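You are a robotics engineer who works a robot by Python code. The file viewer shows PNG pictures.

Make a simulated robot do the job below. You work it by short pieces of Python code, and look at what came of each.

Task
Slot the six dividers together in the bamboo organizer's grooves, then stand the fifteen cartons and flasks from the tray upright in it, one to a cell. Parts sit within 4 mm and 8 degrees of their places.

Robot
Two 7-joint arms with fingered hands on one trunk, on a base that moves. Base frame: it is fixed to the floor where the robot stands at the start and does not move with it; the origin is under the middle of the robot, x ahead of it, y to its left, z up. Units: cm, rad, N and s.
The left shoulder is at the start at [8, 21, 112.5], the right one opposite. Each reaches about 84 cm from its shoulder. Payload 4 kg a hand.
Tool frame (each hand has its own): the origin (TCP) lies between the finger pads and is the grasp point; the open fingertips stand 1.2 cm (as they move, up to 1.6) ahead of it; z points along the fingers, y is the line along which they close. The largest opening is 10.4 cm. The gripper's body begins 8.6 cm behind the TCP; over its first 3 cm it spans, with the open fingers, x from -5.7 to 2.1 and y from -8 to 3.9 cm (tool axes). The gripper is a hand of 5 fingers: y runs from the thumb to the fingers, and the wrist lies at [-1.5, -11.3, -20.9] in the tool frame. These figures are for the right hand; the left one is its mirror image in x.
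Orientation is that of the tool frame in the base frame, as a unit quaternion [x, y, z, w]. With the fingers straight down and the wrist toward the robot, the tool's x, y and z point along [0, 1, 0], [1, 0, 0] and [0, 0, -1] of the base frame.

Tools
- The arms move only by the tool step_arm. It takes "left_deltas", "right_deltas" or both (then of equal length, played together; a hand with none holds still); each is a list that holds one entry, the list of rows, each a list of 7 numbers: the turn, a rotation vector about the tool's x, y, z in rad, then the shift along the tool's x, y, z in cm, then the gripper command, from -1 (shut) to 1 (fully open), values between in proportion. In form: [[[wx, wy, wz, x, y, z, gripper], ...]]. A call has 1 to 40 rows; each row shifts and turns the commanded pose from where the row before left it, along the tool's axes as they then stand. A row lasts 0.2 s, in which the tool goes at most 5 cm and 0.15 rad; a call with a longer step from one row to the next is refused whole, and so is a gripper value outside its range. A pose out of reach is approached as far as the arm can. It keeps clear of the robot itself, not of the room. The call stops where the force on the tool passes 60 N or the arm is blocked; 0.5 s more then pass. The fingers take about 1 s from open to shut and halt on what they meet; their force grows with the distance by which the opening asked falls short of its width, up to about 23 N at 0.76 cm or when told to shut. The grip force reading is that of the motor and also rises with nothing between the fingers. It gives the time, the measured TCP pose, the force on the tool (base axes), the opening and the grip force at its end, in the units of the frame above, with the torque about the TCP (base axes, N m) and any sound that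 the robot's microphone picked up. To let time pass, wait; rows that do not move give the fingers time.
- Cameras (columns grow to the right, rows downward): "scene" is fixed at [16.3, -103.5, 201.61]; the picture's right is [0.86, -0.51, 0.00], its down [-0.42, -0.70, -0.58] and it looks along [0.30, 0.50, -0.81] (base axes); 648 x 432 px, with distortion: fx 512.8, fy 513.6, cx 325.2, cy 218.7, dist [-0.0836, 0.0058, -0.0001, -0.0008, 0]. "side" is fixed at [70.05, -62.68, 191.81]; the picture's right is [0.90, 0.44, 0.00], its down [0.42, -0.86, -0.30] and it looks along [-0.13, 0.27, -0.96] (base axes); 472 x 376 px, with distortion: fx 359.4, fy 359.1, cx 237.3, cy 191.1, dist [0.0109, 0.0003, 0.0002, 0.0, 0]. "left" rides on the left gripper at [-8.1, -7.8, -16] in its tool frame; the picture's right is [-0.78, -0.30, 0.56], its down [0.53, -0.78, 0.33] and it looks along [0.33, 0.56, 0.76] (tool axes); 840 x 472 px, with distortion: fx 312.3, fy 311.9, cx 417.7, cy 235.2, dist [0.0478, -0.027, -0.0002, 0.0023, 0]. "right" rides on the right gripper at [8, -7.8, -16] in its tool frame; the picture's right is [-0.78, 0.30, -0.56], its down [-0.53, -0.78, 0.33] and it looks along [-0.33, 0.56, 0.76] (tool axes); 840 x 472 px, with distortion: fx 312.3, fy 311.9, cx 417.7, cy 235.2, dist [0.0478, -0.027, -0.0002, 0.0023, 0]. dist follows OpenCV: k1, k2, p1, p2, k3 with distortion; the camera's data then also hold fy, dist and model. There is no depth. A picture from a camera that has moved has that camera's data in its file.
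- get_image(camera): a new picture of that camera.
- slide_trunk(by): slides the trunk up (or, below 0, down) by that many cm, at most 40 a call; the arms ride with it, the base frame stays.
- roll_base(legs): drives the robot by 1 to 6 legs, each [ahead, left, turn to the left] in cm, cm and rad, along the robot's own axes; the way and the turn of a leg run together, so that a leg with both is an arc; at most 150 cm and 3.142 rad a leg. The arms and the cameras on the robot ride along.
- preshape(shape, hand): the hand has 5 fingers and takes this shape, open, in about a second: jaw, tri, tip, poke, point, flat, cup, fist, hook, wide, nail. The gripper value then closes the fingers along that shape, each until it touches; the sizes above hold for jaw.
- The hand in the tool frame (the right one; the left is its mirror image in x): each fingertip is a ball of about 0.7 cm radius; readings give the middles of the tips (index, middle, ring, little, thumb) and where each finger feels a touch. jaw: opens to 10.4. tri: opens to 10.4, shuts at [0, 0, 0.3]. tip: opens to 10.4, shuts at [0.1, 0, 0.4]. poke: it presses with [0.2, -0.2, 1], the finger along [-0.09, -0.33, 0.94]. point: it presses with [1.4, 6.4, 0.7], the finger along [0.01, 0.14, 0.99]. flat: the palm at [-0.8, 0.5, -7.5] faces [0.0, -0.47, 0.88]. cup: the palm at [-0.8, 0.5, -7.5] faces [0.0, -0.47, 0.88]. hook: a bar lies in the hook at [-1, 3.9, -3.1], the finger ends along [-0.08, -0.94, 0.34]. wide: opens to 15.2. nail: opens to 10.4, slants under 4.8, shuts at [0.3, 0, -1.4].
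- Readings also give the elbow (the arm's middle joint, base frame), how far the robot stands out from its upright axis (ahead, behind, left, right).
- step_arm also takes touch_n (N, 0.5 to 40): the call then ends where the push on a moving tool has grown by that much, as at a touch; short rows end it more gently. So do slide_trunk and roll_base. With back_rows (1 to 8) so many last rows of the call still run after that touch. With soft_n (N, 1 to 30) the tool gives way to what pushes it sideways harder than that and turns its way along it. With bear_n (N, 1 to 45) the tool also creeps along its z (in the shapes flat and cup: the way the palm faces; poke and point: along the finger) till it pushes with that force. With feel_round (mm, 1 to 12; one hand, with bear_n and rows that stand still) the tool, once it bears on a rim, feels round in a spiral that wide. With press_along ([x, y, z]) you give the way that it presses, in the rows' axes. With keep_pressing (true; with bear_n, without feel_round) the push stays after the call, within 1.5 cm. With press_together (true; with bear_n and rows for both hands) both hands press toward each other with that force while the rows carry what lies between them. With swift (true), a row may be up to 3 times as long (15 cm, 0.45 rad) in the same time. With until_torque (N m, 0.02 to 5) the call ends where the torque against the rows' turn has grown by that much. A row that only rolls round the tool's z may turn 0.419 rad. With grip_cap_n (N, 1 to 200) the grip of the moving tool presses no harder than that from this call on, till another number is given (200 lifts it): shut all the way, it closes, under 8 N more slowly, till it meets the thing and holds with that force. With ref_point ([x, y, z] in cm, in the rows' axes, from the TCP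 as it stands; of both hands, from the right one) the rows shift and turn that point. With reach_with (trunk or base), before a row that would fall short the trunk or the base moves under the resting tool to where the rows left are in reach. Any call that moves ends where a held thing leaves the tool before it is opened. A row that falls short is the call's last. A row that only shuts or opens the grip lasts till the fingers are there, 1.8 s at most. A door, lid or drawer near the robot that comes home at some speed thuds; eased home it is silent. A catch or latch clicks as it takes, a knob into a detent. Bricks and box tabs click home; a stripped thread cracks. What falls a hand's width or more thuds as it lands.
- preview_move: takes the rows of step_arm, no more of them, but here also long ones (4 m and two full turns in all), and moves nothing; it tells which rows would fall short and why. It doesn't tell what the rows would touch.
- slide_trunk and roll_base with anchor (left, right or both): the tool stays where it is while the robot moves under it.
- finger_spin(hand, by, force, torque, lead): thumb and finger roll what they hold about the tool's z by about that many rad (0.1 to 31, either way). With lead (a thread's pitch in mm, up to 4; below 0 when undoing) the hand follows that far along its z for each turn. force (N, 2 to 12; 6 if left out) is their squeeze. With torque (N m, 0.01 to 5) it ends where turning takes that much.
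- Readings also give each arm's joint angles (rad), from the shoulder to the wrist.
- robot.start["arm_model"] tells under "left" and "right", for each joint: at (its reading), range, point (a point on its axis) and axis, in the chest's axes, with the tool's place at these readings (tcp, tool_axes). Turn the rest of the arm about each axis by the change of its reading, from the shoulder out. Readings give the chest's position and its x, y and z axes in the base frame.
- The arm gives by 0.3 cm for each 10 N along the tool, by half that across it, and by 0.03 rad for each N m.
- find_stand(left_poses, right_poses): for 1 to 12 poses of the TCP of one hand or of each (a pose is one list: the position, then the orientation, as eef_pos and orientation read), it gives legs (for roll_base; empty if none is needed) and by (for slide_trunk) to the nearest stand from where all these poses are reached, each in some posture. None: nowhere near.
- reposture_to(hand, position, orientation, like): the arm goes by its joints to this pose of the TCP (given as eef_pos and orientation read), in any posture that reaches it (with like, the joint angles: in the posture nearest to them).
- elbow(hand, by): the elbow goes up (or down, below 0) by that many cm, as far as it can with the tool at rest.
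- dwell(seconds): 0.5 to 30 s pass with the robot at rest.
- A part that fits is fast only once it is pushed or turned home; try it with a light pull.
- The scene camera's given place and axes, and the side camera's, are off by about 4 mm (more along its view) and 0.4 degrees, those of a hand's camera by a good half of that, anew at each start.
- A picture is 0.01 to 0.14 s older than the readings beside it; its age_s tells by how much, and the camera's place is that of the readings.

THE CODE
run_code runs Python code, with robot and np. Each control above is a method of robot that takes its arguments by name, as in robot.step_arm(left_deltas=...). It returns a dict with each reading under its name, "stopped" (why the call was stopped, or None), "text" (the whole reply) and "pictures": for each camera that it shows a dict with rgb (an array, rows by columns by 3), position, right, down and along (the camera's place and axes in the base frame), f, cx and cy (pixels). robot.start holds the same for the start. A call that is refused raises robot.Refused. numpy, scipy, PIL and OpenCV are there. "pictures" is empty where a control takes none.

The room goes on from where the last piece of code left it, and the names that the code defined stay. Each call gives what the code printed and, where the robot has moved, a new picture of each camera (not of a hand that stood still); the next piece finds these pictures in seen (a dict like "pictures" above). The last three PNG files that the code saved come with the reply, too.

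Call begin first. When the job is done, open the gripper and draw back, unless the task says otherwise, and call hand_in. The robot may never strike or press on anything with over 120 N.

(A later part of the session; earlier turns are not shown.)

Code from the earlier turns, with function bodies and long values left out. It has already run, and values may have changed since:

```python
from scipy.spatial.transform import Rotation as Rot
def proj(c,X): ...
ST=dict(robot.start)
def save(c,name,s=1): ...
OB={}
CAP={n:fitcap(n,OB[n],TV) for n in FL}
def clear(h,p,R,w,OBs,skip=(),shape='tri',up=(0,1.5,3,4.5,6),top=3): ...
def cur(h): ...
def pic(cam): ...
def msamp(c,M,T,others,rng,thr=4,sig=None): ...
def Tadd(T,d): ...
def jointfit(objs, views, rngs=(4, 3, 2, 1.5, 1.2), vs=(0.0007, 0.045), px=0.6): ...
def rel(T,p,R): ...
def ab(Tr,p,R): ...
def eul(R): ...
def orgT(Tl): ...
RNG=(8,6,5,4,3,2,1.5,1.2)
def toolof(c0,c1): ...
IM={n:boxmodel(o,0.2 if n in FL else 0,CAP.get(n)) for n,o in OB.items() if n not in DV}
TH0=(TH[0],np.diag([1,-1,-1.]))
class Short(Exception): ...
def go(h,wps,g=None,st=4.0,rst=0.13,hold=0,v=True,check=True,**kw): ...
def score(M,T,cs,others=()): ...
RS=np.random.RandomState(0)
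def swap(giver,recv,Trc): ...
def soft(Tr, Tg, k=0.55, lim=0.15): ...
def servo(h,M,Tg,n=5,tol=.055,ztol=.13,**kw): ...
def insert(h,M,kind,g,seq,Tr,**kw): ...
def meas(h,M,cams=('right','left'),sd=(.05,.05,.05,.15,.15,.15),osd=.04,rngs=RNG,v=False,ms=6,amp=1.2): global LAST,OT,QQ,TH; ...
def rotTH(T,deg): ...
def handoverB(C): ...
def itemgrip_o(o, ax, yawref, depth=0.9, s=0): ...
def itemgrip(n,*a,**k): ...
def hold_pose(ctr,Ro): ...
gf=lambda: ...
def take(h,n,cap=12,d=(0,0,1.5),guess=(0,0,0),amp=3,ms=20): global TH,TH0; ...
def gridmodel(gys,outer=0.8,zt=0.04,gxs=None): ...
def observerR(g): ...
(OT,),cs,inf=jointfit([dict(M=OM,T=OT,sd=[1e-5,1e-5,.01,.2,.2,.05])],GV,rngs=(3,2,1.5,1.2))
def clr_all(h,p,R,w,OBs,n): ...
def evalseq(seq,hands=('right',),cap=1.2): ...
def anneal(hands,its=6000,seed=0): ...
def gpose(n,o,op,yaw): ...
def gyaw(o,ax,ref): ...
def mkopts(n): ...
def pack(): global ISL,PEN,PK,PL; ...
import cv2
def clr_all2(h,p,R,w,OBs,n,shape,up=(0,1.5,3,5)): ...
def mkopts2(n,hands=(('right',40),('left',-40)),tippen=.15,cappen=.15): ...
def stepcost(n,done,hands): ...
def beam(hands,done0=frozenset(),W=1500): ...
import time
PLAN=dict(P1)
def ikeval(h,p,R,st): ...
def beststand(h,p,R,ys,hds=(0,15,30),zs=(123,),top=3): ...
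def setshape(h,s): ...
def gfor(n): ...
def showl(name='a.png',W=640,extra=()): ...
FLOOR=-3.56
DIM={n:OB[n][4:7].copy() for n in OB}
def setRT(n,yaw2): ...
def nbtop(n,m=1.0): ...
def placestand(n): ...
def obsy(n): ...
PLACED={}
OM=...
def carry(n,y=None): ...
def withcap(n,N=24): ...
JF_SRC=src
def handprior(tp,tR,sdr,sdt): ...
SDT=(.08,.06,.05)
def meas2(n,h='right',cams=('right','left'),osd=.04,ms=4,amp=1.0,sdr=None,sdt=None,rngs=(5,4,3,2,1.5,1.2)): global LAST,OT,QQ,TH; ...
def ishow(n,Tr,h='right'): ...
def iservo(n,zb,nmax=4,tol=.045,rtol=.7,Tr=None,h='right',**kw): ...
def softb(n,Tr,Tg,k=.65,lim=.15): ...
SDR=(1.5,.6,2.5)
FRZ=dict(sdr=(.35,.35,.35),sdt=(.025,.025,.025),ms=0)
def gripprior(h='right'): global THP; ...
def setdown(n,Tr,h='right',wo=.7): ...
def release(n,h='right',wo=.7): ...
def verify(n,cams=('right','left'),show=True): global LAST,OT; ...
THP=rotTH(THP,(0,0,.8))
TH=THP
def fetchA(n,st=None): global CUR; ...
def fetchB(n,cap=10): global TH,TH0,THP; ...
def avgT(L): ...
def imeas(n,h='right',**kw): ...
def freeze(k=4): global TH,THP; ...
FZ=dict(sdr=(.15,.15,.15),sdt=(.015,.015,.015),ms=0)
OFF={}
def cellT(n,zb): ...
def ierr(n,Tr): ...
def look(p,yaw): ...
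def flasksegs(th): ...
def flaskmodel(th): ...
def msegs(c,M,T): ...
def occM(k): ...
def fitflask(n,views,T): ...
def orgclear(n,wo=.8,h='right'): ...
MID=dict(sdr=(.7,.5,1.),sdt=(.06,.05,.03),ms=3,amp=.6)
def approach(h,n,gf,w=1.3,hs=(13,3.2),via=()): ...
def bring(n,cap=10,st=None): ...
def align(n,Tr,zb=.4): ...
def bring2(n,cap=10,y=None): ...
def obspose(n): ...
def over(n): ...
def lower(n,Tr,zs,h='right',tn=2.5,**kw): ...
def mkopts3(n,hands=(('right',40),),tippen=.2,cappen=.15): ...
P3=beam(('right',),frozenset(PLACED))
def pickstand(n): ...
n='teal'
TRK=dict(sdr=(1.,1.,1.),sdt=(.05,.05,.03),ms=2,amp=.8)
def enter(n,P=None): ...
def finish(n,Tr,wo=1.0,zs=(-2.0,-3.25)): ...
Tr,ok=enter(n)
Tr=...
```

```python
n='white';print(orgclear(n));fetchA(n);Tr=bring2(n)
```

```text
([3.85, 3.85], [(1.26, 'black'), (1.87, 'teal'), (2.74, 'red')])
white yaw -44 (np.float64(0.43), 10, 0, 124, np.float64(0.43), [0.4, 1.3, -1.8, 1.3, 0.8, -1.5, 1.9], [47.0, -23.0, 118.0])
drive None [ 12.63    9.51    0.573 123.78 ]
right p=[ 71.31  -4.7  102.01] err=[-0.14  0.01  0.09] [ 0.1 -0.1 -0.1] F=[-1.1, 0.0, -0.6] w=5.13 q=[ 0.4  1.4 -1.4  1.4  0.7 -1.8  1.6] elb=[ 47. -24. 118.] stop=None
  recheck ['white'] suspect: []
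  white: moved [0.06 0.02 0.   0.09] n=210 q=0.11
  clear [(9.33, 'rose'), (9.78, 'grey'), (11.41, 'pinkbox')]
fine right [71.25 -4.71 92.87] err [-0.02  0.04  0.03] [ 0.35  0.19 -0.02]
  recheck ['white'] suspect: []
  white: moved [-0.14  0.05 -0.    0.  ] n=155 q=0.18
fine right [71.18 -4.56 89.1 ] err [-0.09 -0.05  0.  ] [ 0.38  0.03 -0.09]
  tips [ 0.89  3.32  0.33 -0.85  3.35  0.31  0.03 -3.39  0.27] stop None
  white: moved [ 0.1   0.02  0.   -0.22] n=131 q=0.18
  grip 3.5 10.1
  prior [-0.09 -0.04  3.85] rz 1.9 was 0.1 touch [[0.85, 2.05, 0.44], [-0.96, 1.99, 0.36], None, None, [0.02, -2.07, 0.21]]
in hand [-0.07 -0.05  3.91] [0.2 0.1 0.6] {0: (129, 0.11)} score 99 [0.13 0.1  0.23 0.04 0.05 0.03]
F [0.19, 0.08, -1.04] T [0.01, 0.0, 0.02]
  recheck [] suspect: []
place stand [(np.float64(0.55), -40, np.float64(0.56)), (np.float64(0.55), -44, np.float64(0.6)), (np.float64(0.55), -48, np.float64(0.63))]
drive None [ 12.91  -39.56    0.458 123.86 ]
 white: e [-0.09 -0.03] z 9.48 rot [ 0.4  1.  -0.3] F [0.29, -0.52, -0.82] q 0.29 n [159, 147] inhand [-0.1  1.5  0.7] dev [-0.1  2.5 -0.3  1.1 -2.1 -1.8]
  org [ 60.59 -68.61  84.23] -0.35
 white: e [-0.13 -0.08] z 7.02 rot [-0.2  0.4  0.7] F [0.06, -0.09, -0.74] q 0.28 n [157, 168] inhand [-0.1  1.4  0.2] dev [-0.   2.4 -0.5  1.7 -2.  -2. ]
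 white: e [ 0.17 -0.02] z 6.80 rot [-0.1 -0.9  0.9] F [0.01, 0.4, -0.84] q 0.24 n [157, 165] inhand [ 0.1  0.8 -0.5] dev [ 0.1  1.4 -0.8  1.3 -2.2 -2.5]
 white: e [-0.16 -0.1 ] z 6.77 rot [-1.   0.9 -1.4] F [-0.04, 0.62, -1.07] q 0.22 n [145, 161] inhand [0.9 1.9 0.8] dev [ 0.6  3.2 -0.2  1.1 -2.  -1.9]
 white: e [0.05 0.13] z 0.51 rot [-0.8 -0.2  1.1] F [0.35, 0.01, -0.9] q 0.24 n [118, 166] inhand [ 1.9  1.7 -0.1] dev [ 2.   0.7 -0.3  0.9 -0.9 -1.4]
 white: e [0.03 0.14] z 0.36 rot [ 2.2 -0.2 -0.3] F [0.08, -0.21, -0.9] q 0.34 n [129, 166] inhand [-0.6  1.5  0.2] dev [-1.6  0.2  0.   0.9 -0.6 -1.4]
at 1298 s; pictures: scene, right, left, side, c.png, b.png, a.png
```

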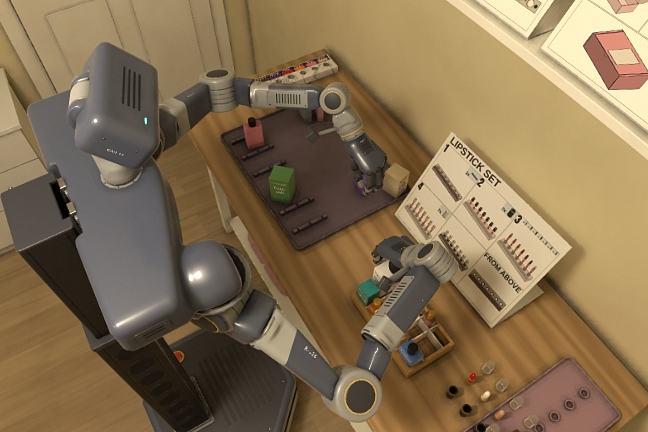

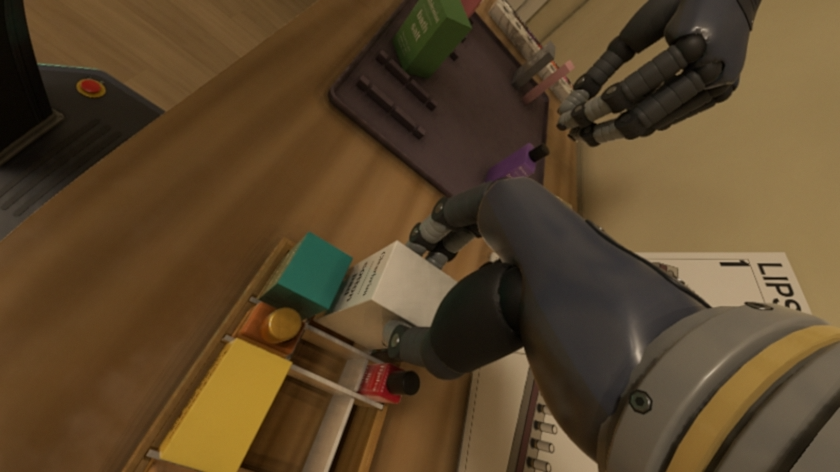

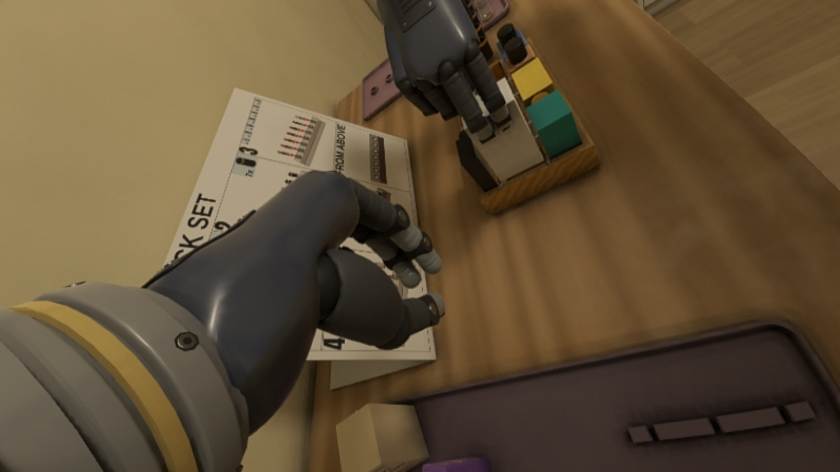

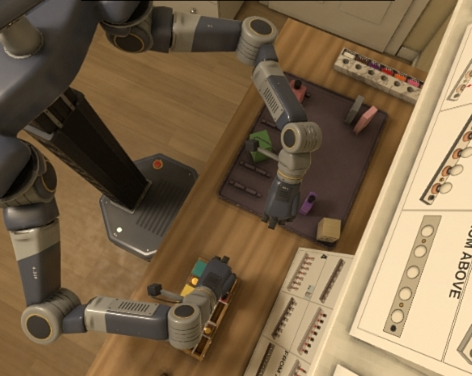

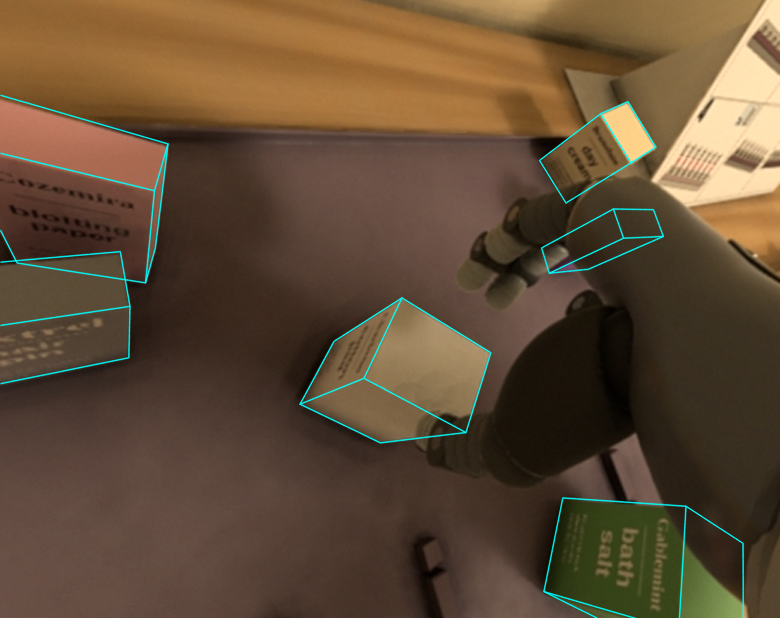

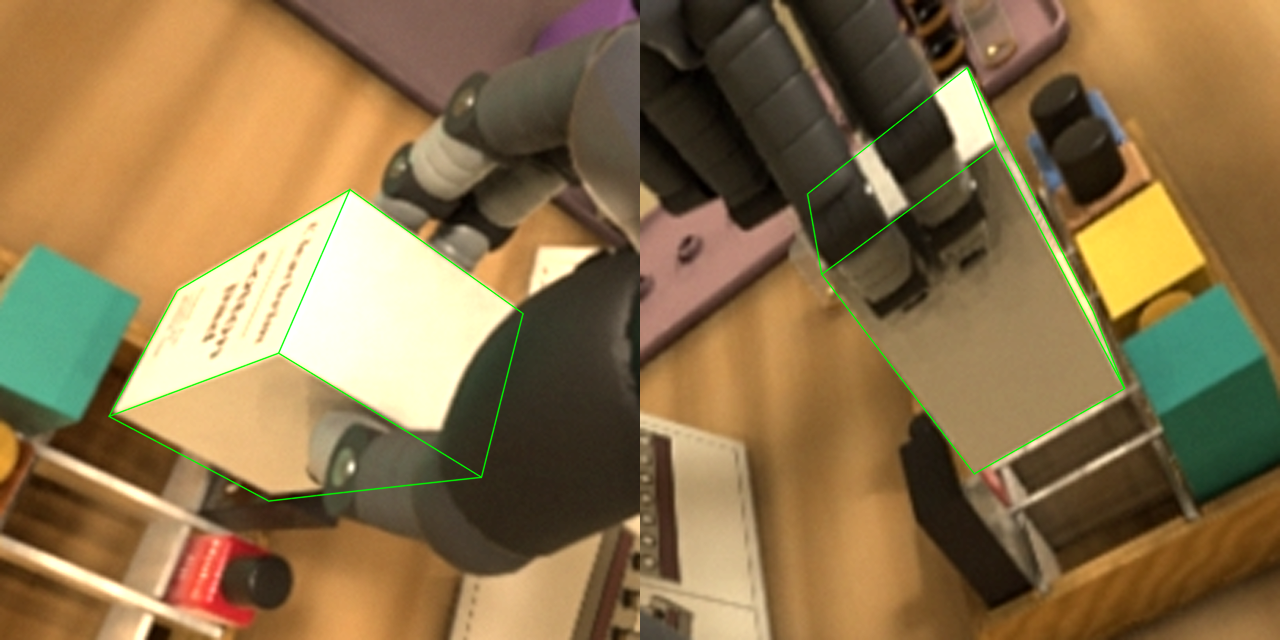

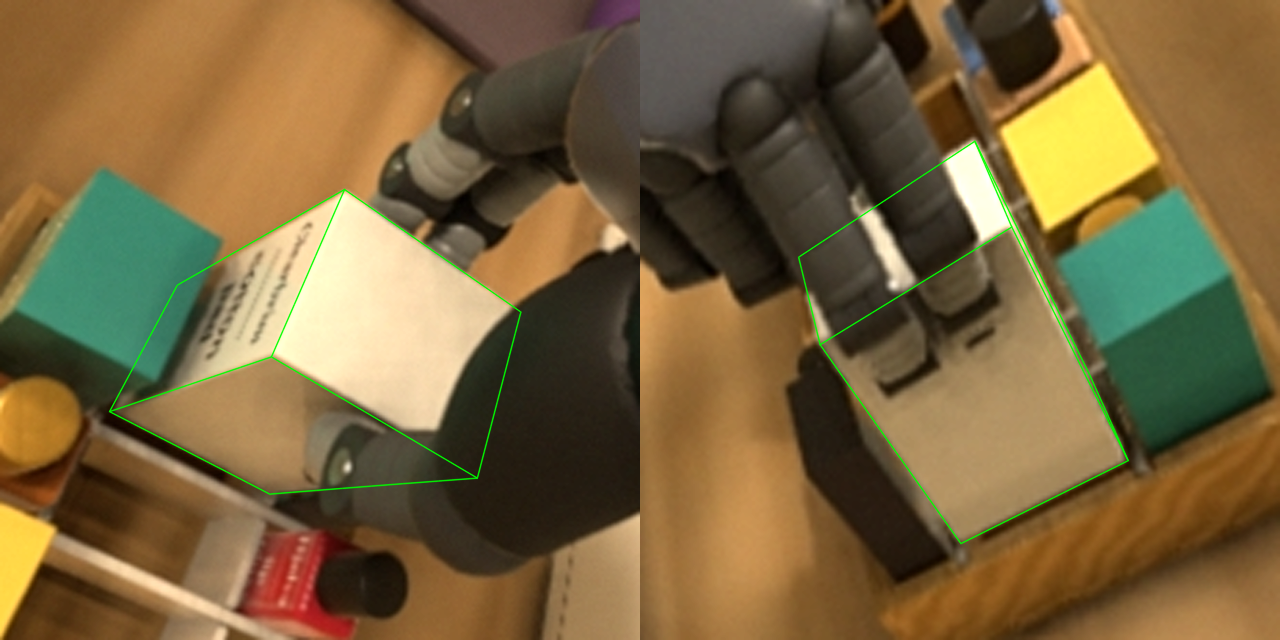

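```python
prevc=None
for k in range(5):
    Tr=imeas(n,**TRK);c=LAST[0][0];g=c['rgb'][240:350,315:440].astype(float)
    print('     tips',np.array(ST['right_fingertips'])[[0,1,4]].ravel(),ST['right_grip_force'],'imgdiff',None if prevc is None else round(np.abs(g-prevc).mean(),2),'org',OT[0].round(2),eul(OT[1])[2].round(2));prevc=g
showl()
```

```text
white: e [-0.17 -0.2 ] z 0.37 rot [-0.2  0.8 -0.1] F [-0.17, 0.13, -0.93] q 0.48 n [125, 162] inhand [ 1.7  2.5 -0.1] dev [ 1.   0.9 -0.1  1.  -0.4 -0.2]
     tips [ 0.85  2.42  0.37 -0.87  2.41  0.41  0.02 -2.59  0.3 ] 9.5 imgdiff None org [ 60.62 -68.65  84.28] -0.38
 white: e [ 0.02 -0.21] z 0.35 rot [-0.1 -0.1 -0.8] F [-0.23, -0.57, -0.87] q 0.35 n [119, 164] inhand [1.6 1.6 0.7] dev [ 1.  -0.1  0.7 -0.1 -0.4  0.2]
     tips [ 0.85  2.42  0.37 -0.87  2.41  0.41  0.02 -2.59  0.3 ] 10.1 imgdiff 13.74 org [ 60.6  -68.64  84.29] -0.4
 white: e [-0.26 -0.22] z 0.38 rot [-0.2  1.3  0.3] F [-0.09, 0.05, -0.88] q 0.57 n [103, 156] inhand [ 1.7  3.  -0.4] dev [ 1.1  1.4 -0.4  1.5 -0.4 -0.5]
     tips [ 0.85  2.42  0.37 -0.87  2.41  0.41  0.02 -2.59  0.3 ] 10.1 imgdiff 1.53 org [ 60.65 -68.63  84.29] -0.41
 white: e [ 0.02 -0.21] z 0.35 rot [-0.1 -0.1 -0.8] F [0.19, 0.08, -1.03] q 0.36 n [120, 166] inhand [1.6 1.6 0.7] dev [ 1.  -0.   0.6 -0.1 -0.4  0.2]
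     tips [ 0.85  2.42  0.37 -0.87  2.41  0.41  0.02 -2.59  0.3 ] 10.0 imgdiff 10.39 org [ 60.61 -68.63  84.3 ] -0.39
 white: e [-0.21 -0.23] z 0.37 rot [-0.2  1.   0.2] F [-0.16, -0.27, -0.81] q 0.5 n [115, 158] inhand [ 1.7  2.7 -0.3] dev [ 1.1  1.1 -0.3  1.4 -0.4 -0.5]
     tips [ 0.85  2.42  0.37 -0.87  2.41  0.41  0.02 -2.59  0.3 ] 10.2 imgdiff 1.02 org [ 60.65 -68.62  84.3 ] -0.41
at 1301 s; pictures: scene, side, a.png
```

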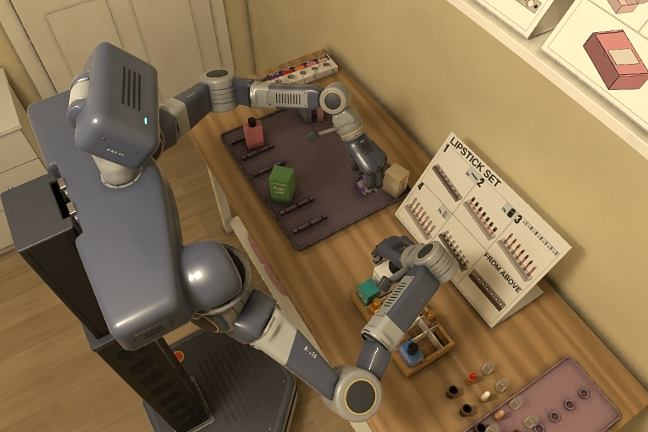

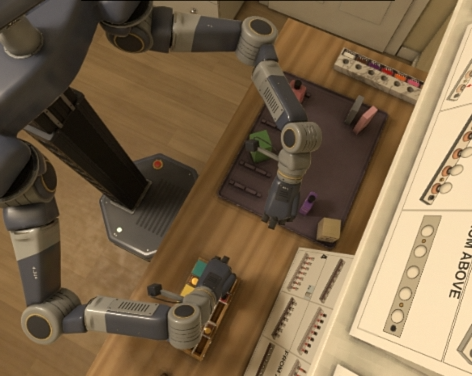

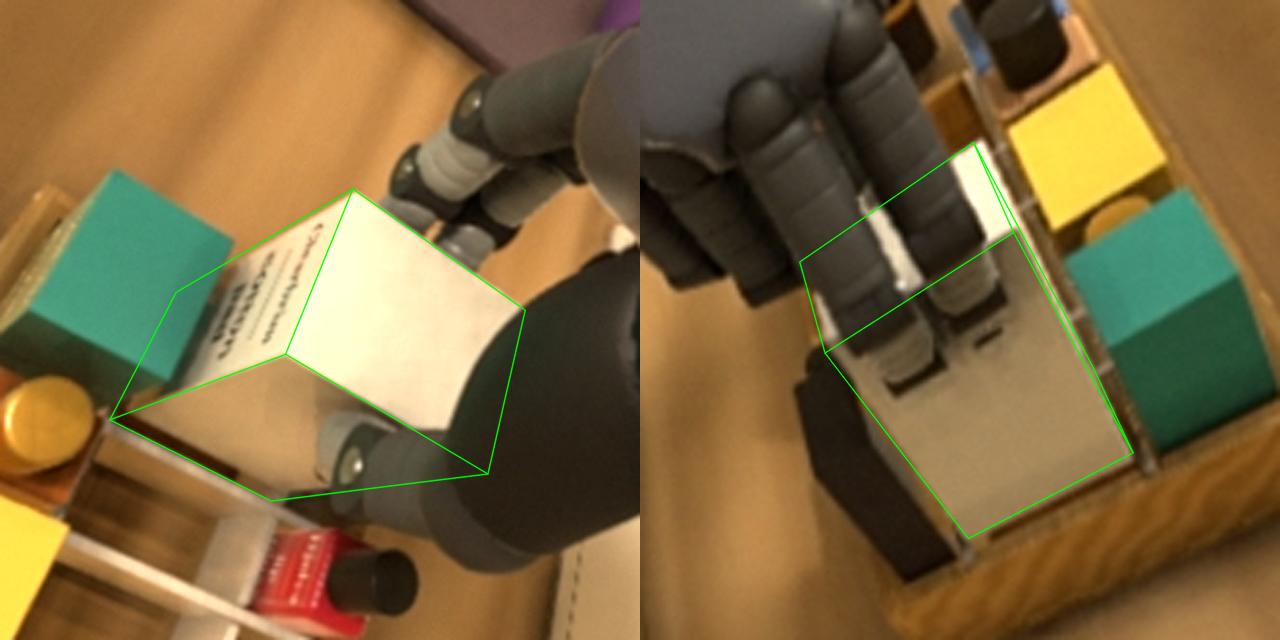

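```python
VH=[]
def fitTH(n,views,T,sdr,sdt,rngs=(4,3,2,1.5,1.2)):
    M=IM[n];T0,W=handprior(np.zeros(3),np.eye(3),sdr,sdt)
    for rng in rngs:
        E=[];Js=[];Ws=[]
        for c,tp,tR,oth,wv in views:
            Tw=ab(T,tp,tR);s=msamp(c,M,Tw,oth,rng)
            if s is None: continue
            X=Tw[0]+M['P'][s[0],:3]@Tw[1].T;uv=proj(c,X)
            G=np.stack([((proj(c,X+np.eye(3)[k]*1e-3)-uv)*s[2]).sum(1)/1e-3 for k in range(3)],1)
            Js.append(np.c_[np.cross(X-Tw[0],G)@tR,G@tR]);E.append(((uv-s[1])*s[2]).sum(1));Ws.append(s[3]*wv)
        if not E: return T,-1e9,9,np.zeros(6)
        e=np.concatenate(E);J=np.vstack(Js);w0=np.concatenate(Ws);x0=np.r_[Rot.from_matrix(T0[1]@T[1].T).as_rotvec(),T0[0]-T[0]];dx=np.zeros(6);Pm=W.T@W
        for it in range(6):
            r_=e+J@dx;w=w0/(1+(r_/max(.35,rng/3.5))**2)/.36
            dx-=np.linalg.solve(J.T@(w[:,None]*J)+Pm,J.T@(w*r_)+Pm@(dx-x0))
        T=Tadd(T,dx)
    d=W@np.r_[Rot.from_matrix(T[1]@T0[1].T).as_rotvec(),T[0]-T0[0]]
    sc=sum(wv*score(M,ab(T,tp,tR),[c],oth) for c,tp,tR,oth,wv in views)-.3*d@d
    return T,sc,float(np.median(np.abs(r_))),d
def register(n,h='right',cams=('right','left'),osd=.04):
    global OT
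    vs=[pic(k) for k in cams];i=cams.index(h);ch=vs[i]
    oc=[dict(M=dict(m,boxes=m.get('occ',m['boxes'])),T=orgT(t),sd=[1e-4]*6,occ=True) for k,(m,t) in PLACED.items()]
    Ts,cs,inf=jointfit([dict(M=OM,T=OT,sd=[1e-5,1e-5,osd/15,osd,osd,.01]),dict(M=occM(n),T=ab(TH,ch['tp'],ch['tR']),sd=[1e-4]*6,occ=True)]+oc,vs,RNG if osd>.1 else (4,3,2,1.5,1.2))
    OT=Ts[0];tp,tR=toolof(ch,cs[i]);oth=[(OM,OT)]+[(o['M'],o['T']) for o in oc]
    return [(c,tp,tR,oth) for c in cs],inf
def meas2(n,h='right',osd=.04,ms=3,amp=1.0,sdr=None,sdt=None,K=4,**kw):
    global TH,LAST,QQ
    V,inf=register(n,h,osd=osd);tp,tR=V[0][1:3]
    if VH and np.linalg.norm(VH[-1][0][1]-tp)<.6: VH.pop()
    VH.append(V);use=VH[-K:];views=[v+(1/np.sqrt(len(use)),) for V_ in use for v in V_];best_=None
    for k in range(ms+2):
        T=TH if k==0 else THP if k==1 else rotTH((TH[0]+RS.randn(3)*.05*amp,TH[1]),RS.randn(3)*amp)
        r=fitTH(n,views,T,sdr or SDR,sdt or SDT,(4,3,2,1.5,1.2) if k<2 and ms else (3,2,1.5,1.2) if ms else (2,1.5,1.2))
        if best_ is None or r[1]>best_[1]: best_=r
    TH,sc,q,d=best_;T=ab(TH,tp,tR);qs={}
    for j,(c,_,_,oth) in enumerate(V):
        s=msamp(c,IM[n],T,oth,1.5)
        if s is not None: qs[j]=(len(s[0]),round(float(np.median(np.abs(((proj(c,T[0]+IM[n]['P'][s[0],:3]@T[1].T)-s[1])*s[2]).sum(1)))),2))
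    LAST=([v[0] for v in V],[OT,T],dict(q=qs,d=d,org=inf['q']),IM[n]);QQ=round(q,2);return rel(T,*OT)
def ishow(n,Tr,h='right'):
    e,r,z=ierr(n,Tr);print(f" {n}: e {e.round(2)} z {z:.2f} rot {r.round(1)} F {ST.get(h+'_mean force')} q {QQ} {list(LAST[2]['q'].values())} org {list(LAST[2].get('org',{}).values())} inhand {TH[0].round(2)} {eul(TH[1]@TH0[1].T).round(1)}")
gripprior();THP=rotTH((THP[0],THP[1]),(0,.7,0));TH=THP
p,R=cur('right')
for dz in(3,7,11):
    go('right',[(p+[0,0,dz],R)],st=1,v=False,touch_n=2.5);Tr=imeas(n,sdr=(1.5,1.2,2),ms=5)
showl()
```

```text
prior [-0.08 -0.07  3.85] rz -4.2 was 0.1 touch [[0.88, 1.87, 0.43], [-0.89, 2.0, 0.37], None, None, [0.02, -2.04, 0.27]]
 white: e [0.04 0.16] z 3.53 rot [ 1.8 -0.6 -0.2] F [0.23, -0.35, -0.68] q 0.2 [(157, 0.2), (168, 0.19)] org [(212, 0.37), (252, 0.35)] inhand [ 0.05 -0.09  3.84] [-0.3  1.2  0.1]
 white: e [0.18 0.28] z 7.10 rot [ 1.7 -0.5  0.1] F [-0.29, -0.44, -0.64] q 0.29 [(157, 0.13), (164, 0.57)] org [(245, 0.34), (285, 0.34)] inhand [ 0.06 -0.07  3.87] [-0.1  1.2 -0.2]
 white: e [0.13 0.13] z 11.10 rot [ 1.8 -0.5  0.1] F [-0.15, 0.12, -1.39] q 0.31 [(157, 0.17), (133, 0.87)] org [(292, 0.29), (334, 0.31)] inhand [ 0.07 -0.08  3.85] [-0.2  1.3 -0.2]
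at 1308 s; pictures: scene, right, side, a.png
```

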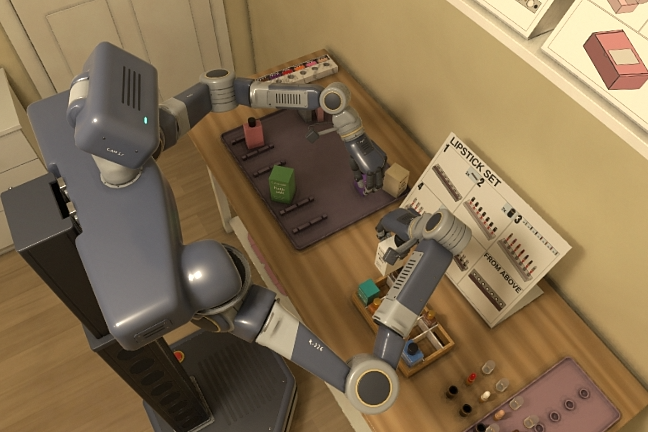

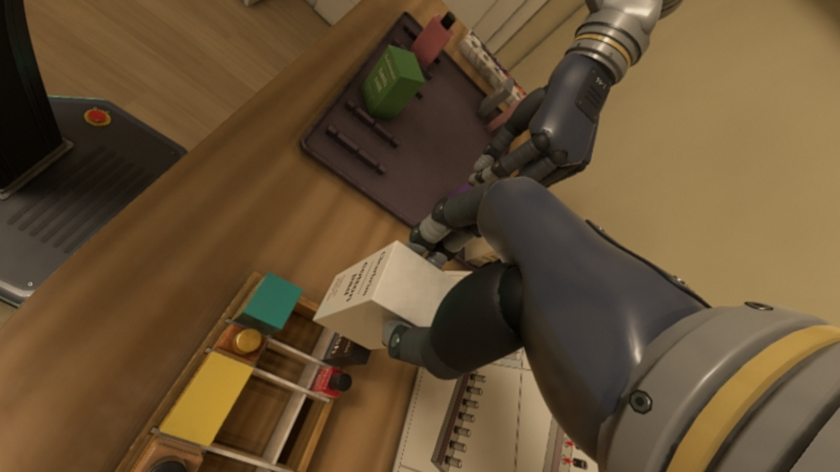

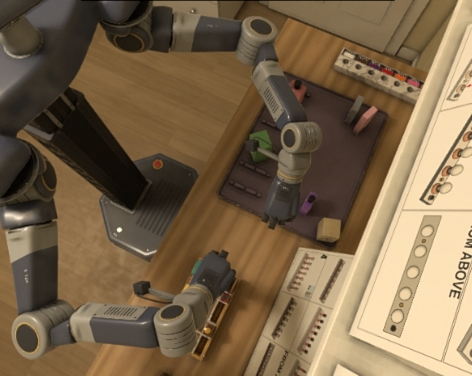

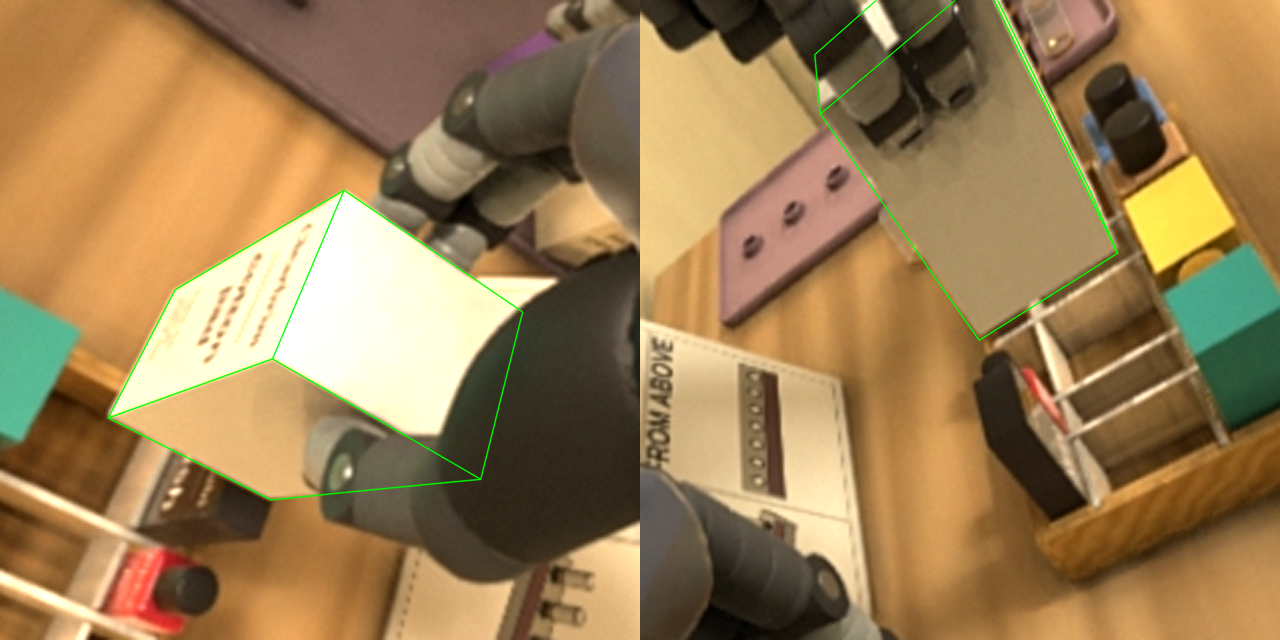

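```python
src=JF_SRC.replace("    for rng in rngs:\n","""    for i,o in enumerate(objs):
        if 'tie' in o:
            j=o['tie'];org=objs[j]['T'][0] if j<no else views[j-no]['position'];r=o['T'][0]-org
            A=np.eye(6);A[3:,:3]=-np.array([[0,-r[2],r[1]],[r[2],0,-r[0]],[-r[1],r[0],0]])
            D=np.zeros((6,len(x)));D[:,6*i:6*i+6]=np.eye(6);D[:,6*j:6*j+6]=-A;Wd=np.diag(1/np.array(o['sd'],float))@D
            Pm[6*i:6*i+6,6*i:6*i+6]-=np.diag(pw[6*i:6*i+6]**2);Pm+=Wd.T@Wd
    for rng in rngs:
""",1).replace("[(q['M'],Ts[k]) for k,q in enumerate(objs) if k!=i]","[(q.get('O',q['M']),Ts[k]) for k,q in enumerate(objs) if k!=i]")
exec(src);JF_SRC2=src
def pobjs(sd=(.003,.003,.008,.035,.035,.025),skip=()):
    return [dict(M=m,O=occM(k),T=orgT(t),sd=sd,tie=0,name=k) for k,(m,t) in PLACED.items() if k not in skip]
def refit(views,upd_=True,extra=(),sd=(.006,.006,.02,.1,.1,.08)):
    global OT
    po=pobjs(sd);Ts,cs,inf=jointfit([dict(M=OM,T=OT,sd=[1e-5,1e-5,.005,.1,.1,.01])]+po+list(extra),views,(4,3,2,1.5,1.2))
    for i,o in enumerate(po):
        k=o['name'];Tr=rel(Ts[i+1],*Ts[0]);e,r,z=ierr(k,Tr);qq=[v for t,v in inf['q'].items() if t//100==i+1]
        print(f"  {k:8s} e {e.round(2)} z {z:.2f} rot {r.round(1)} n {sum(v[0] for v in qq)} q {np.median([v[1] for v in qq]) if qq else 0:.2f}")
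        if upd_: PLACED[k]=(PLACED[k][0],Tr)
    print('  org',Ts[0][0].round(2),eul(Ts[0][1])[2].round(2),[v for t,v in inf['q'].items() if t<100])
    if upd_: OT=Ts[0]
    return Ts,cs,inf
def withheld(v,n):
    c,tp,tR,_=v;c=dict(c);T=ab(TH,tp,tR);hs=DIM[n]/2;r=min(hs[:2]);g=[np.linspace(-(a-r*.6),a-r*.6,max(1,int(2*a/r)+1)) for a in hs]
    P=np.array(np.meshgrid(*g)).reshape(3,-1).T;c['sph']=np.vstack([c['sph'],np.c_[T[0]+P@T[1].T,np.full(len(P),r*1.05)]]);return c
t0=time.time();_=refit([withheld(v,n) for V in VH for v in V]);print(time.time()-t0)
```

```text
brown    e [-0.02  0.07] z -3.56 rot [-0.  0. -0.] n 0 q 0.00
  red      e [-0.01 -0.05] z -3.50 rot [ 0.2  0.1 -0.1] n 120 q 0.46
  black    e [-0.01  0.09] z -3.58 rot [-0.  -0.1 -0. ] n 358 q 0.11
  orange   e [0.11 0.12] z -3.56 rot [ 0.5 -0.1  0.9] n 205 q 0.23
  yellow   e [-0.03  0.04] z -3.56 rot [-0.2 -0.1  0.1] n 430 q 0.15
  tan      e [0.06 0.02] z -3.46 rot [ 0.   0.  -0.4] n 114 q 0.16
  blue     e [ 0.09 -0.1 ] z -3.52 rot [0.  0.2 0.2] n 102 q 0.11
  teal     e [ 0.04 -0.19] z -3.51 rot [-0.5 -0.   0.7] n 589 q 0.20
  org [ 60.57 -68.61  84.32] -0.57 [(211, 0.41), (180, 0.24), (230, 0.38), (213, 0.24), (269, 0.28), (260, 0.25)]
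2.2004356384277344
at 1308 s; pictures: none, as the robot has not moved
```

```python
Ts,cs,inf=_
for j in(4,5):
    s=inf['S'][0,j];X=Ts[0][0]+OM['P'][s[0],:3]@Ts[0][1].T;e=((proj(cs[j],X)-s[1])*s[2]).sum(1);k=OM['P'][s[0],13].astype(int)
    for a in np.unique(k):
        if (k==a).sum()>5: print(j,a,np.round(OM['segs'][a][0],2),np.round(OM['segs'][a][1],2),(k==a).sum(),np.median(e[k==a]).round(2),np.std(e[k==a]).round(2),s[3][k==a].mean().round(2))
ims=[]
for j in(4,5):
    c=cs[j];s=inf['S'][0,j];X=Ts[0][0]+OM['P'][s[0],:3]@Ts[0][1].T;uv=proj(c,X);x0,y0=(uv.min(0)-12).astype(int).clip(0);S=800/max((uv.max(0)-uv.min(0))+24)
    im=cv2.resize(c['rgb'][y0:y0+int(800/S),x0:x0+int(800/S)],None,fx=S,fy=S,interpolation=cv2.INTER_CUBIC);im=np.clip(im*1.5,0,255).astype(np.uint8)
    for a,b in zip(uv,s[1]): cv2.circle(im,tuple(int(t) for t in (a-[x0,y0]+.5)*S),1,(0,255,0),-1);cv2.circle(im,tuple(int(t) for t in (b-[x0,y0]+.5)*S),1,(255,0,255),-1)
    ims.append(np.pad(im[:800,:800],((0,max(0,800-im.shape[0])),(0,max(0,800-im.shape[1])),(0,0))))
save(np.hstack(ims),'a.png')
```

```text
4 2 [-6.08 -5.85 -0.  ] [-6.08 -2.53 -0.  ] 7 -0.95 0.03 1.0
4 6 [-6.08  4.22  0.  ] [-6.08  6.76  0.  ] 6 -0.56 0.09 1.0
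4 8 [-6.08  7.11  0.  ] [-6.08 11.37  0.  ] 13 -0.31 0.37 0.98
4 34 [ 6.08 -2.17  0.  ] [6.08 3.87 0.  ] 18 0.01 0.09 1.0
4 35 [ 6.08 -2.17 -3.54] [ 6.08  3.87 -3.54] 19 0.07 0.11 1.0
4 79 [-1.97 11.37 -3.54] [ 3.57 11.37 -3.54] 6 -0.09 0.14 0.84
4 109 [ 3.93 -2.05  0.04] [3.93 3.75 0.04] 19 -0.15 0.14 1.0
4 110 [3.93 4.35 0.04] [3.93 6.64 0.04] 7 0.56 0.1 1.0
4 116 [-1.84  7.07  0.04] [3.45 7.07 0.04] 17 -0.07 0.13 0.96
4 122 [-1.84  4.19  0.04] [3.45 4.19 0.04] 17 0.42 0.23 0.99
4 123 [4.05 4.19 0.04] [6.08 4.19 0.04] 6 -0.2 0.55 0.88
4 124 [-6.08 -2.47  0.04] [-2.44 -2.47  0.04] 7 0.43 0.19 0.98
4 125 [-1.84 -2.47  0.04] [ 3.45 -2.47  0.04] 16 -0.1 0.15 1.0
4 136 [ -6.88 -12.17  -0.  ] [-6.88 12.17  0.  ] 56 0.63 0.26 1.0
4 137 [  6.88 -12.17   0.  ] [ 6.88 12.17  0.  ] 20 -0.22 0.18 1.0
4 139 [-6.88 12.17  0.  ] [ 6.88 12.17  0.  ] 6 -0.31 0.18 0.76
5 76 [-6.08 11.37  0.  ] [-2.32 11.37  0.  ] 12 -0.14 0.09 1.0
5 78 [-1.97 11.37  0.  ] [ 3.57 11.37  0.  ] 18 -0.08 0.18 0.89
5 99 [-1.99 -2.05  0.04] [-1.99  3.75  0.04] 19 -0.72 0.33 0.45
5 100 [-1.99  4.35  0.04] [-1.99  6.64  0.04] 7 -0.9 0.15 0.55
5 101 [-1.99  7.24  0.04] [-1.99 11.37  0.04] 13 -0.95 0.64 0.6
5 109 [ 3.93 -2.05  0.04] [3.93 3.75 0.04] 18 -0.0 0.04 0.47
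5 110 [3.93 4.35 0.04] [3.93 6.64 0.04] 7 0.71 0.16 0.53
5 113 [-1.84  6.77  0.04] [3.45 6.77 0.04] 17 -0.21 0.06 0.85
5 119 [-1.84  3.89  0.04] [3.45 3.89 0.04] 17 -0.07 0.09 0.82
5 136 [ -6.88 -12.17  -0.  ] [-6.88 12.17  0.  ] 67 -0.12 0.29 0.47
5 137 [  6.88 -12.17   0.  ] [ 6.88 12.17  0.  ] 10 0.38 0.37 0.49
5 139 [-6.88 12.17  0.  ] [ 6.88 12.17  0.  ] 44 0.46 0.15 0.86
at 1308 s; pictures: a.png
```

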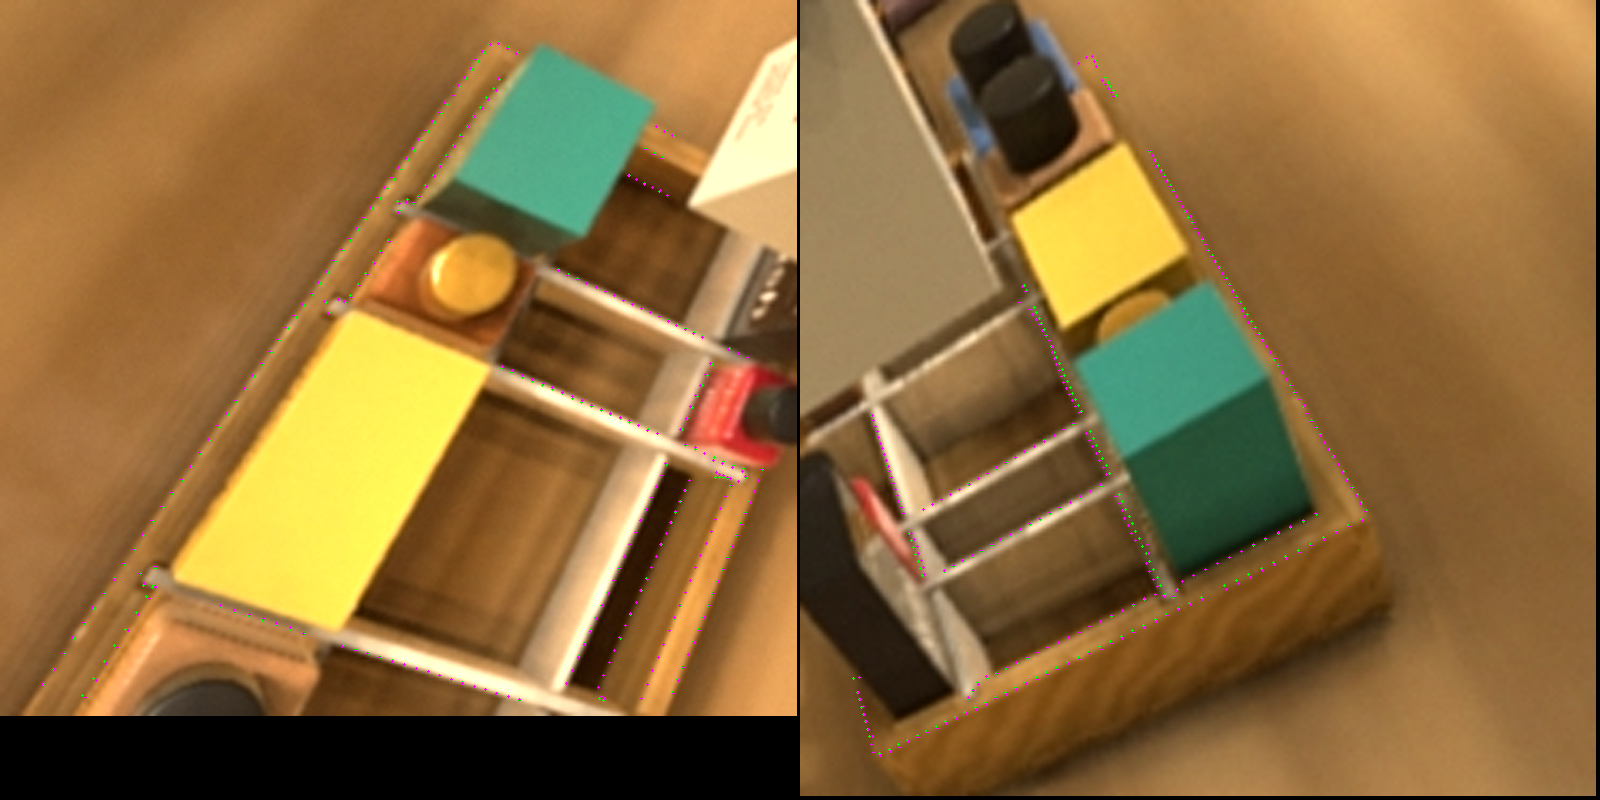

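```python
def register(n,h='right',cams=('right','left'),osd=.04):
    global OT
    vs=[pic(k) for k in cams];i=cams.index(h);ch=vs[i]
    Ts,cs,inf=jointfit([dict(M=OM,T=OT,sd=[1e-5,1e-5,osd/15,osd,osd,.01])]+pobjs()+[dict(M=occM(n),T=ab(TH,ch['tp'],ch['tR']),sd=[1e-4]*6,occ=True)],vs,(6,4,3,2,1.5,1.2) if osd>.1 else (3,2,1.5,1.2))
    OT=Ts[0];tp,tR=toolof(ch,cs[i]);oth=[(OM,OT)]+[(o['O'],o['T']) for o in pobjs()]
    for o,T in zip(pobjs(),Ts[1:]):
        d=T[0]-o['T'][0]
        if np.abs(d).max()>.15: print('   landmark off',o['name'],d.round(2))
    inf['q']={k:v for k,v in inf['q'].items() if k<100};return [(c,tp,tR,oth) for c in cs],inf
meas2_=meas2
def meas2(n,h='right',**kw):
    global LAST
    Tr0=meas2_(n,h,**kw);cs,(O_,T),inf,M=LAST;po=pobjs();no=len(po)+2
    try: Ts,c2,i2=jointfit([dict(M=OM,T=OT,sd=[1e-5,1e-5,1e-4,1e-3,1e-3,1e-3]),dict(M=M,O=occM(n),T=T,sd=(.002,.002,.004,.015,.015,.015),tie=no)]+po,cs,(2,1.5,1.2),vs=(.001,.05))
    except ValueError: return Tr0
    Tr=rel(Ts[1],*Ts[0]);inf['q']={k:v for k,v in i2['q'].items() if k//100==1};inf['shift']=Tr[0]-Tr0[0];LAST=(c2,Ts[:2],inf,M);return Tr
def ishow(n,Tr,h='right'):
    e,r,z=ierr(n,Tr);print(f" {n}: e {e.round(2)} z {z:.2f} rot {r.round(1)} F {ST.get(h+'_mean force')} q {QQ} {list(LAST[2]['q'].values())} sh {np.round(LAST[2].get('shift',0),2)} inhand {TH[0].round(2)} {eul(TH[1]@TH0[1].T).round(1)}")
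freeze(1);t0=time.time()
Tr=iservo(n,nbtop(n)+.6,nmax=2,tol=.1,rtol=.8,**MID);print(time.time()-t0)
Tr=iservo(n,2.5,nmax=1,tol=.06,Tr=Tr,**MID)
Tr=iservo(n,.35,nmax=3,tol=.045,Tr=Tr,**MID);showl()
```

```text
white: e [0.04 0.11] z 11.19 rot [ 1.9 -0.3 -0. ] F [-0.18, -0.21, -1.08] q 0.34 [(156, 0.16), (133, 0.25)] sh [-0.02 -0.02  0.04] inhand [ 0.07 -0.09  3.84] [-0.2  1.3 -0.1]
 white: e [0.05 0.06] z 6.91 rot [ 0.2 -0.2 -0.1] F [-0.32, -0.36, -0.84] q 0.36 [(155, 0.2), (164, 0.46)] sh [-0.    0.01 -0.04] inhand [ 0.07 -0.09  3.84] [-0.2  1.4 -0. ]
13.254257678985596
 white: e [-0.08 -0.06] z 2.73 rot [-0.1  0.2  0. ] F [0.21, 0.21, -0.92] q 0.3 [(139, 0.25), (166, 0.22)] sh [-0.   -0.    0.01] inhand [ 0.1  -0.12  3.78] [-0.4  1.4  0.1]
 white: e [-0.12 -0.05] z 0.32 rot [-0.   0.2 -0. ] F [-0.34, 0.09, -0.78] q 0.29 [(126, 0.27), (165, 0.17)] sh [-0.01 -0.   -0.  ] inhand [ 0.09 -0.12  3.79] [-0.4  1.5  0.2]
 white: e [-0.04 -0.01] z 0.36 rot [-0.1  0.2 -0.1] F [0.11, -0.1, -0.98] q 0.29 [(127, 0.28), (167, 0.19)] sh [-0.01  0.    0.01] inhand [ 0.1  -0.12  3.79] [-0.4  1.5  0.2]
at 1317 s; pictures: scene, right, side, a.png
```

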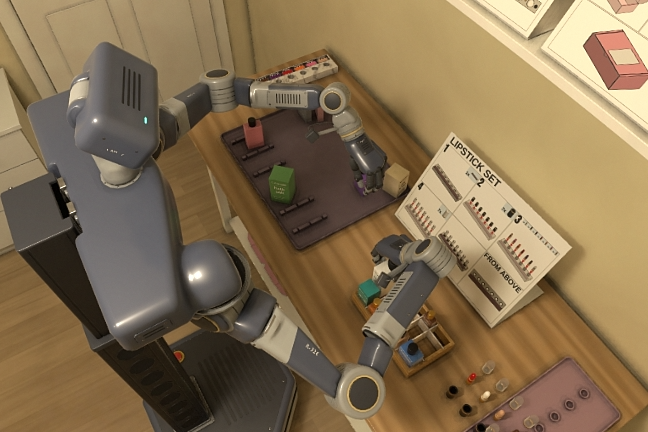

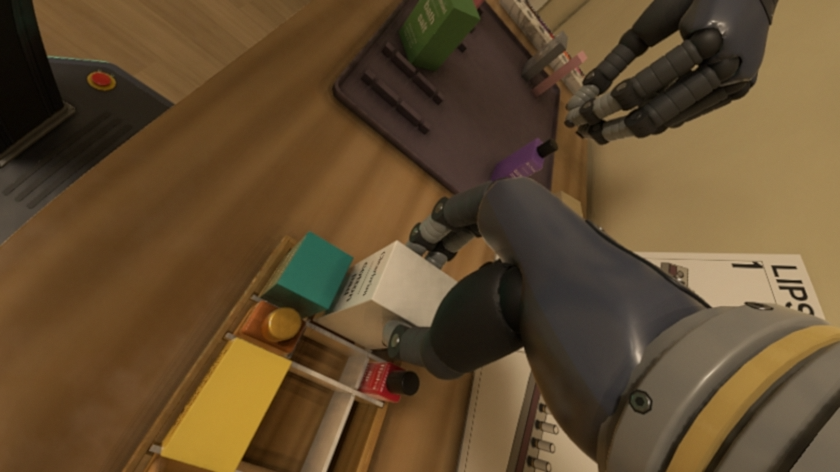

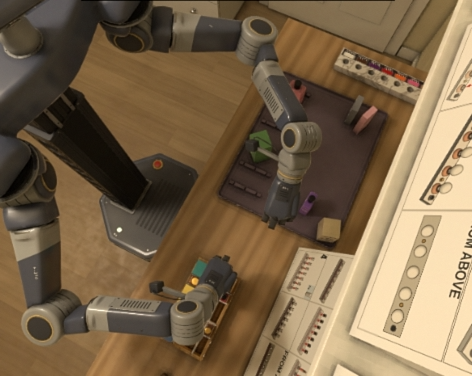

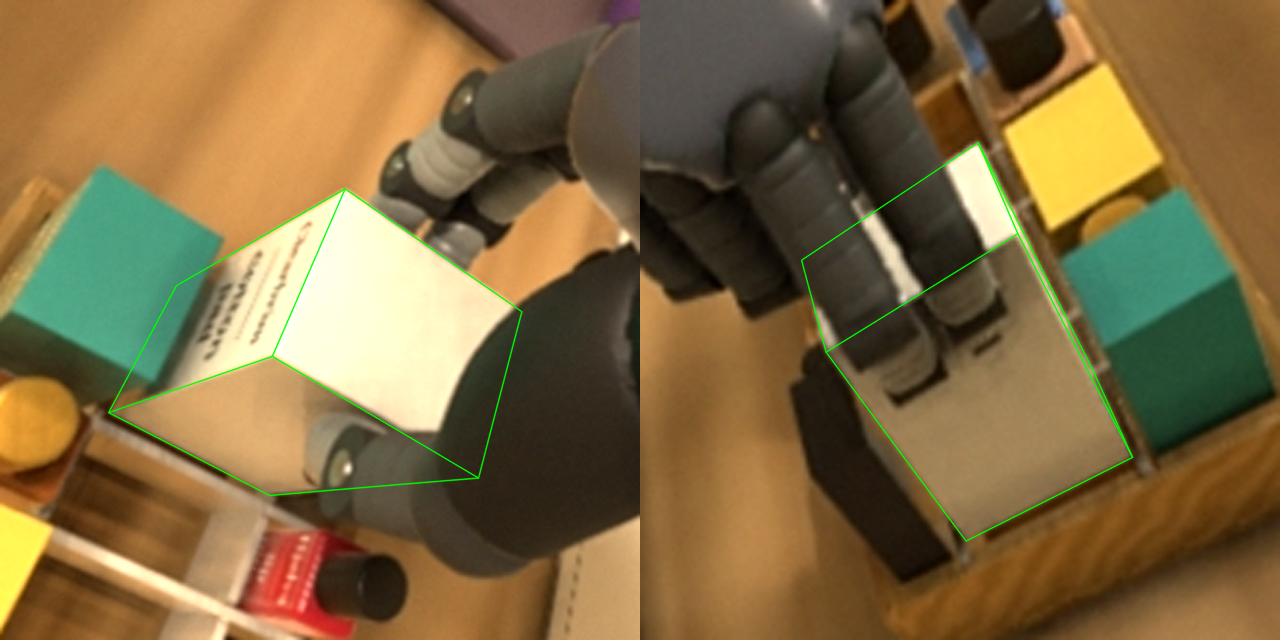

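```python
def verify(n,cams=('right','left'),show=True):
    global OT,LAST
    vs=[pic(k) for k in cams];Tl=PLACED[n][1] if n in PLACED else cellT(n,FLOOR)
    Ts,cs,inf=jointfit([dict(M=OM,T=OT,sd=[1e-5,1e-5,.005,.1,.1,.01]),dict(M=IM[n],O=occM(n),T=orgT(Tl),sd=[.012,.012,.03,.1,.1,.15],tie=0)]+pobjs(skip=(n,)),vs,(4,3,2,1.5,1.2))
    OT=Ts[0];Tr=rel(Ts[1],*OT);LAST=(cs,Ts[:2],inf,IM[n]);e,r,z=ierr(n,Tr)
    print(f"PLACED {n}: e {e.round(2)} z {z:.2f} rot {r.round(1)} org {OT[0].round(2)} {eul(OT[1])[2]:.2f}",{k:v for k,v in inf['q'].items() if k<200})
    PLACED[n]=(IM[n],Tr)
    if show: showl()
    return Tr
def enter(n,Tr):
    freeze(1);Tr,ok=lower(n,Tr,[-.6],**FRZ);showl();return Tr,ok
def finish(n,Tr,wo=1.0,zs=(-2.0,-3.25)):
    Tr,ok=lower(n,Tr,zs,**FRZ)
    if not ok: showl();raise Short('stopped on the way down')
    Tr=setdown(n,Tr)
    if ierr(n,Tr)[2]>FLOOR+.3: showl();raise Short('not on the floor')
    OFF.pop(n,None);return release(n,wo=wo)
Tr,ok=enter(n,Tr)
if ok: Tr=finish(n,Tr)
```

```text
white: e [-0.04  0.03] z -0.56 rot [-0.  -0.  -0.1] F [-0.07, 0.36, -0.77] q 0.29 [(98, 0.34), (124, 0.3)] sh [-0.01 -0.    0.  ] inhand [ 0.1  -0.12  3.77] [-0.5  1.5  0.2]
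 white: e [0.06 0.03] z -2.11 rot [ 0.1 -0.3  0.1] F [0.32, 0.2, -0.59] q 0.27 [(82, 0.25), (121, 0.25)] sh [-0.02  0.    0.01] inhand [ 0.12 -0.12  3.77] [-0.4  1.5  0.1]
 white: e [-0.05  0.03] z -3.16 rot [ 0.1 -0.1  0.2] F [-0.04, 0.26, -0.8] q 0.3 [(70, 0.22), (92, 0.24)] sh [-0.02 -0.01  0.03] inhand [ 0.13 -0.12  3.77] [-0.4  1.5 -0. ]
  down: stopped in row 6 (right hand): the force on the tool changed by as much as was asked; the commanded pose now lies on the row's line, as far along as the tool got [0.33, -0.01, 0.28]
 white: e [0.08 0.07] z -3.63 rot [ 0.1 -0.   0.5] F [0.33, -0.01, 0.28] q 0.29 [(66, 0.45), (79, 0.3)] sh [ 0.01 -0.02  0.04] inhand [ 0.12 -0.12  3.77] [-0.4  1.5 -0. ]
  opened 3.44 -> 4.99 None [0.1, -0.02, -0.15]
PLACED white: e [ 0.1  -0.04] z -3.54 rot [-0.2  0.  -0.6] org [ 60.58 -68.62  84.35] -0.47 {0: (203, 0.37), 1: (264, 0.25), 100: (116, 0.12), 101: (134, 0.12)}
at 1330 s; pictures: scene, right, side, a.png
```

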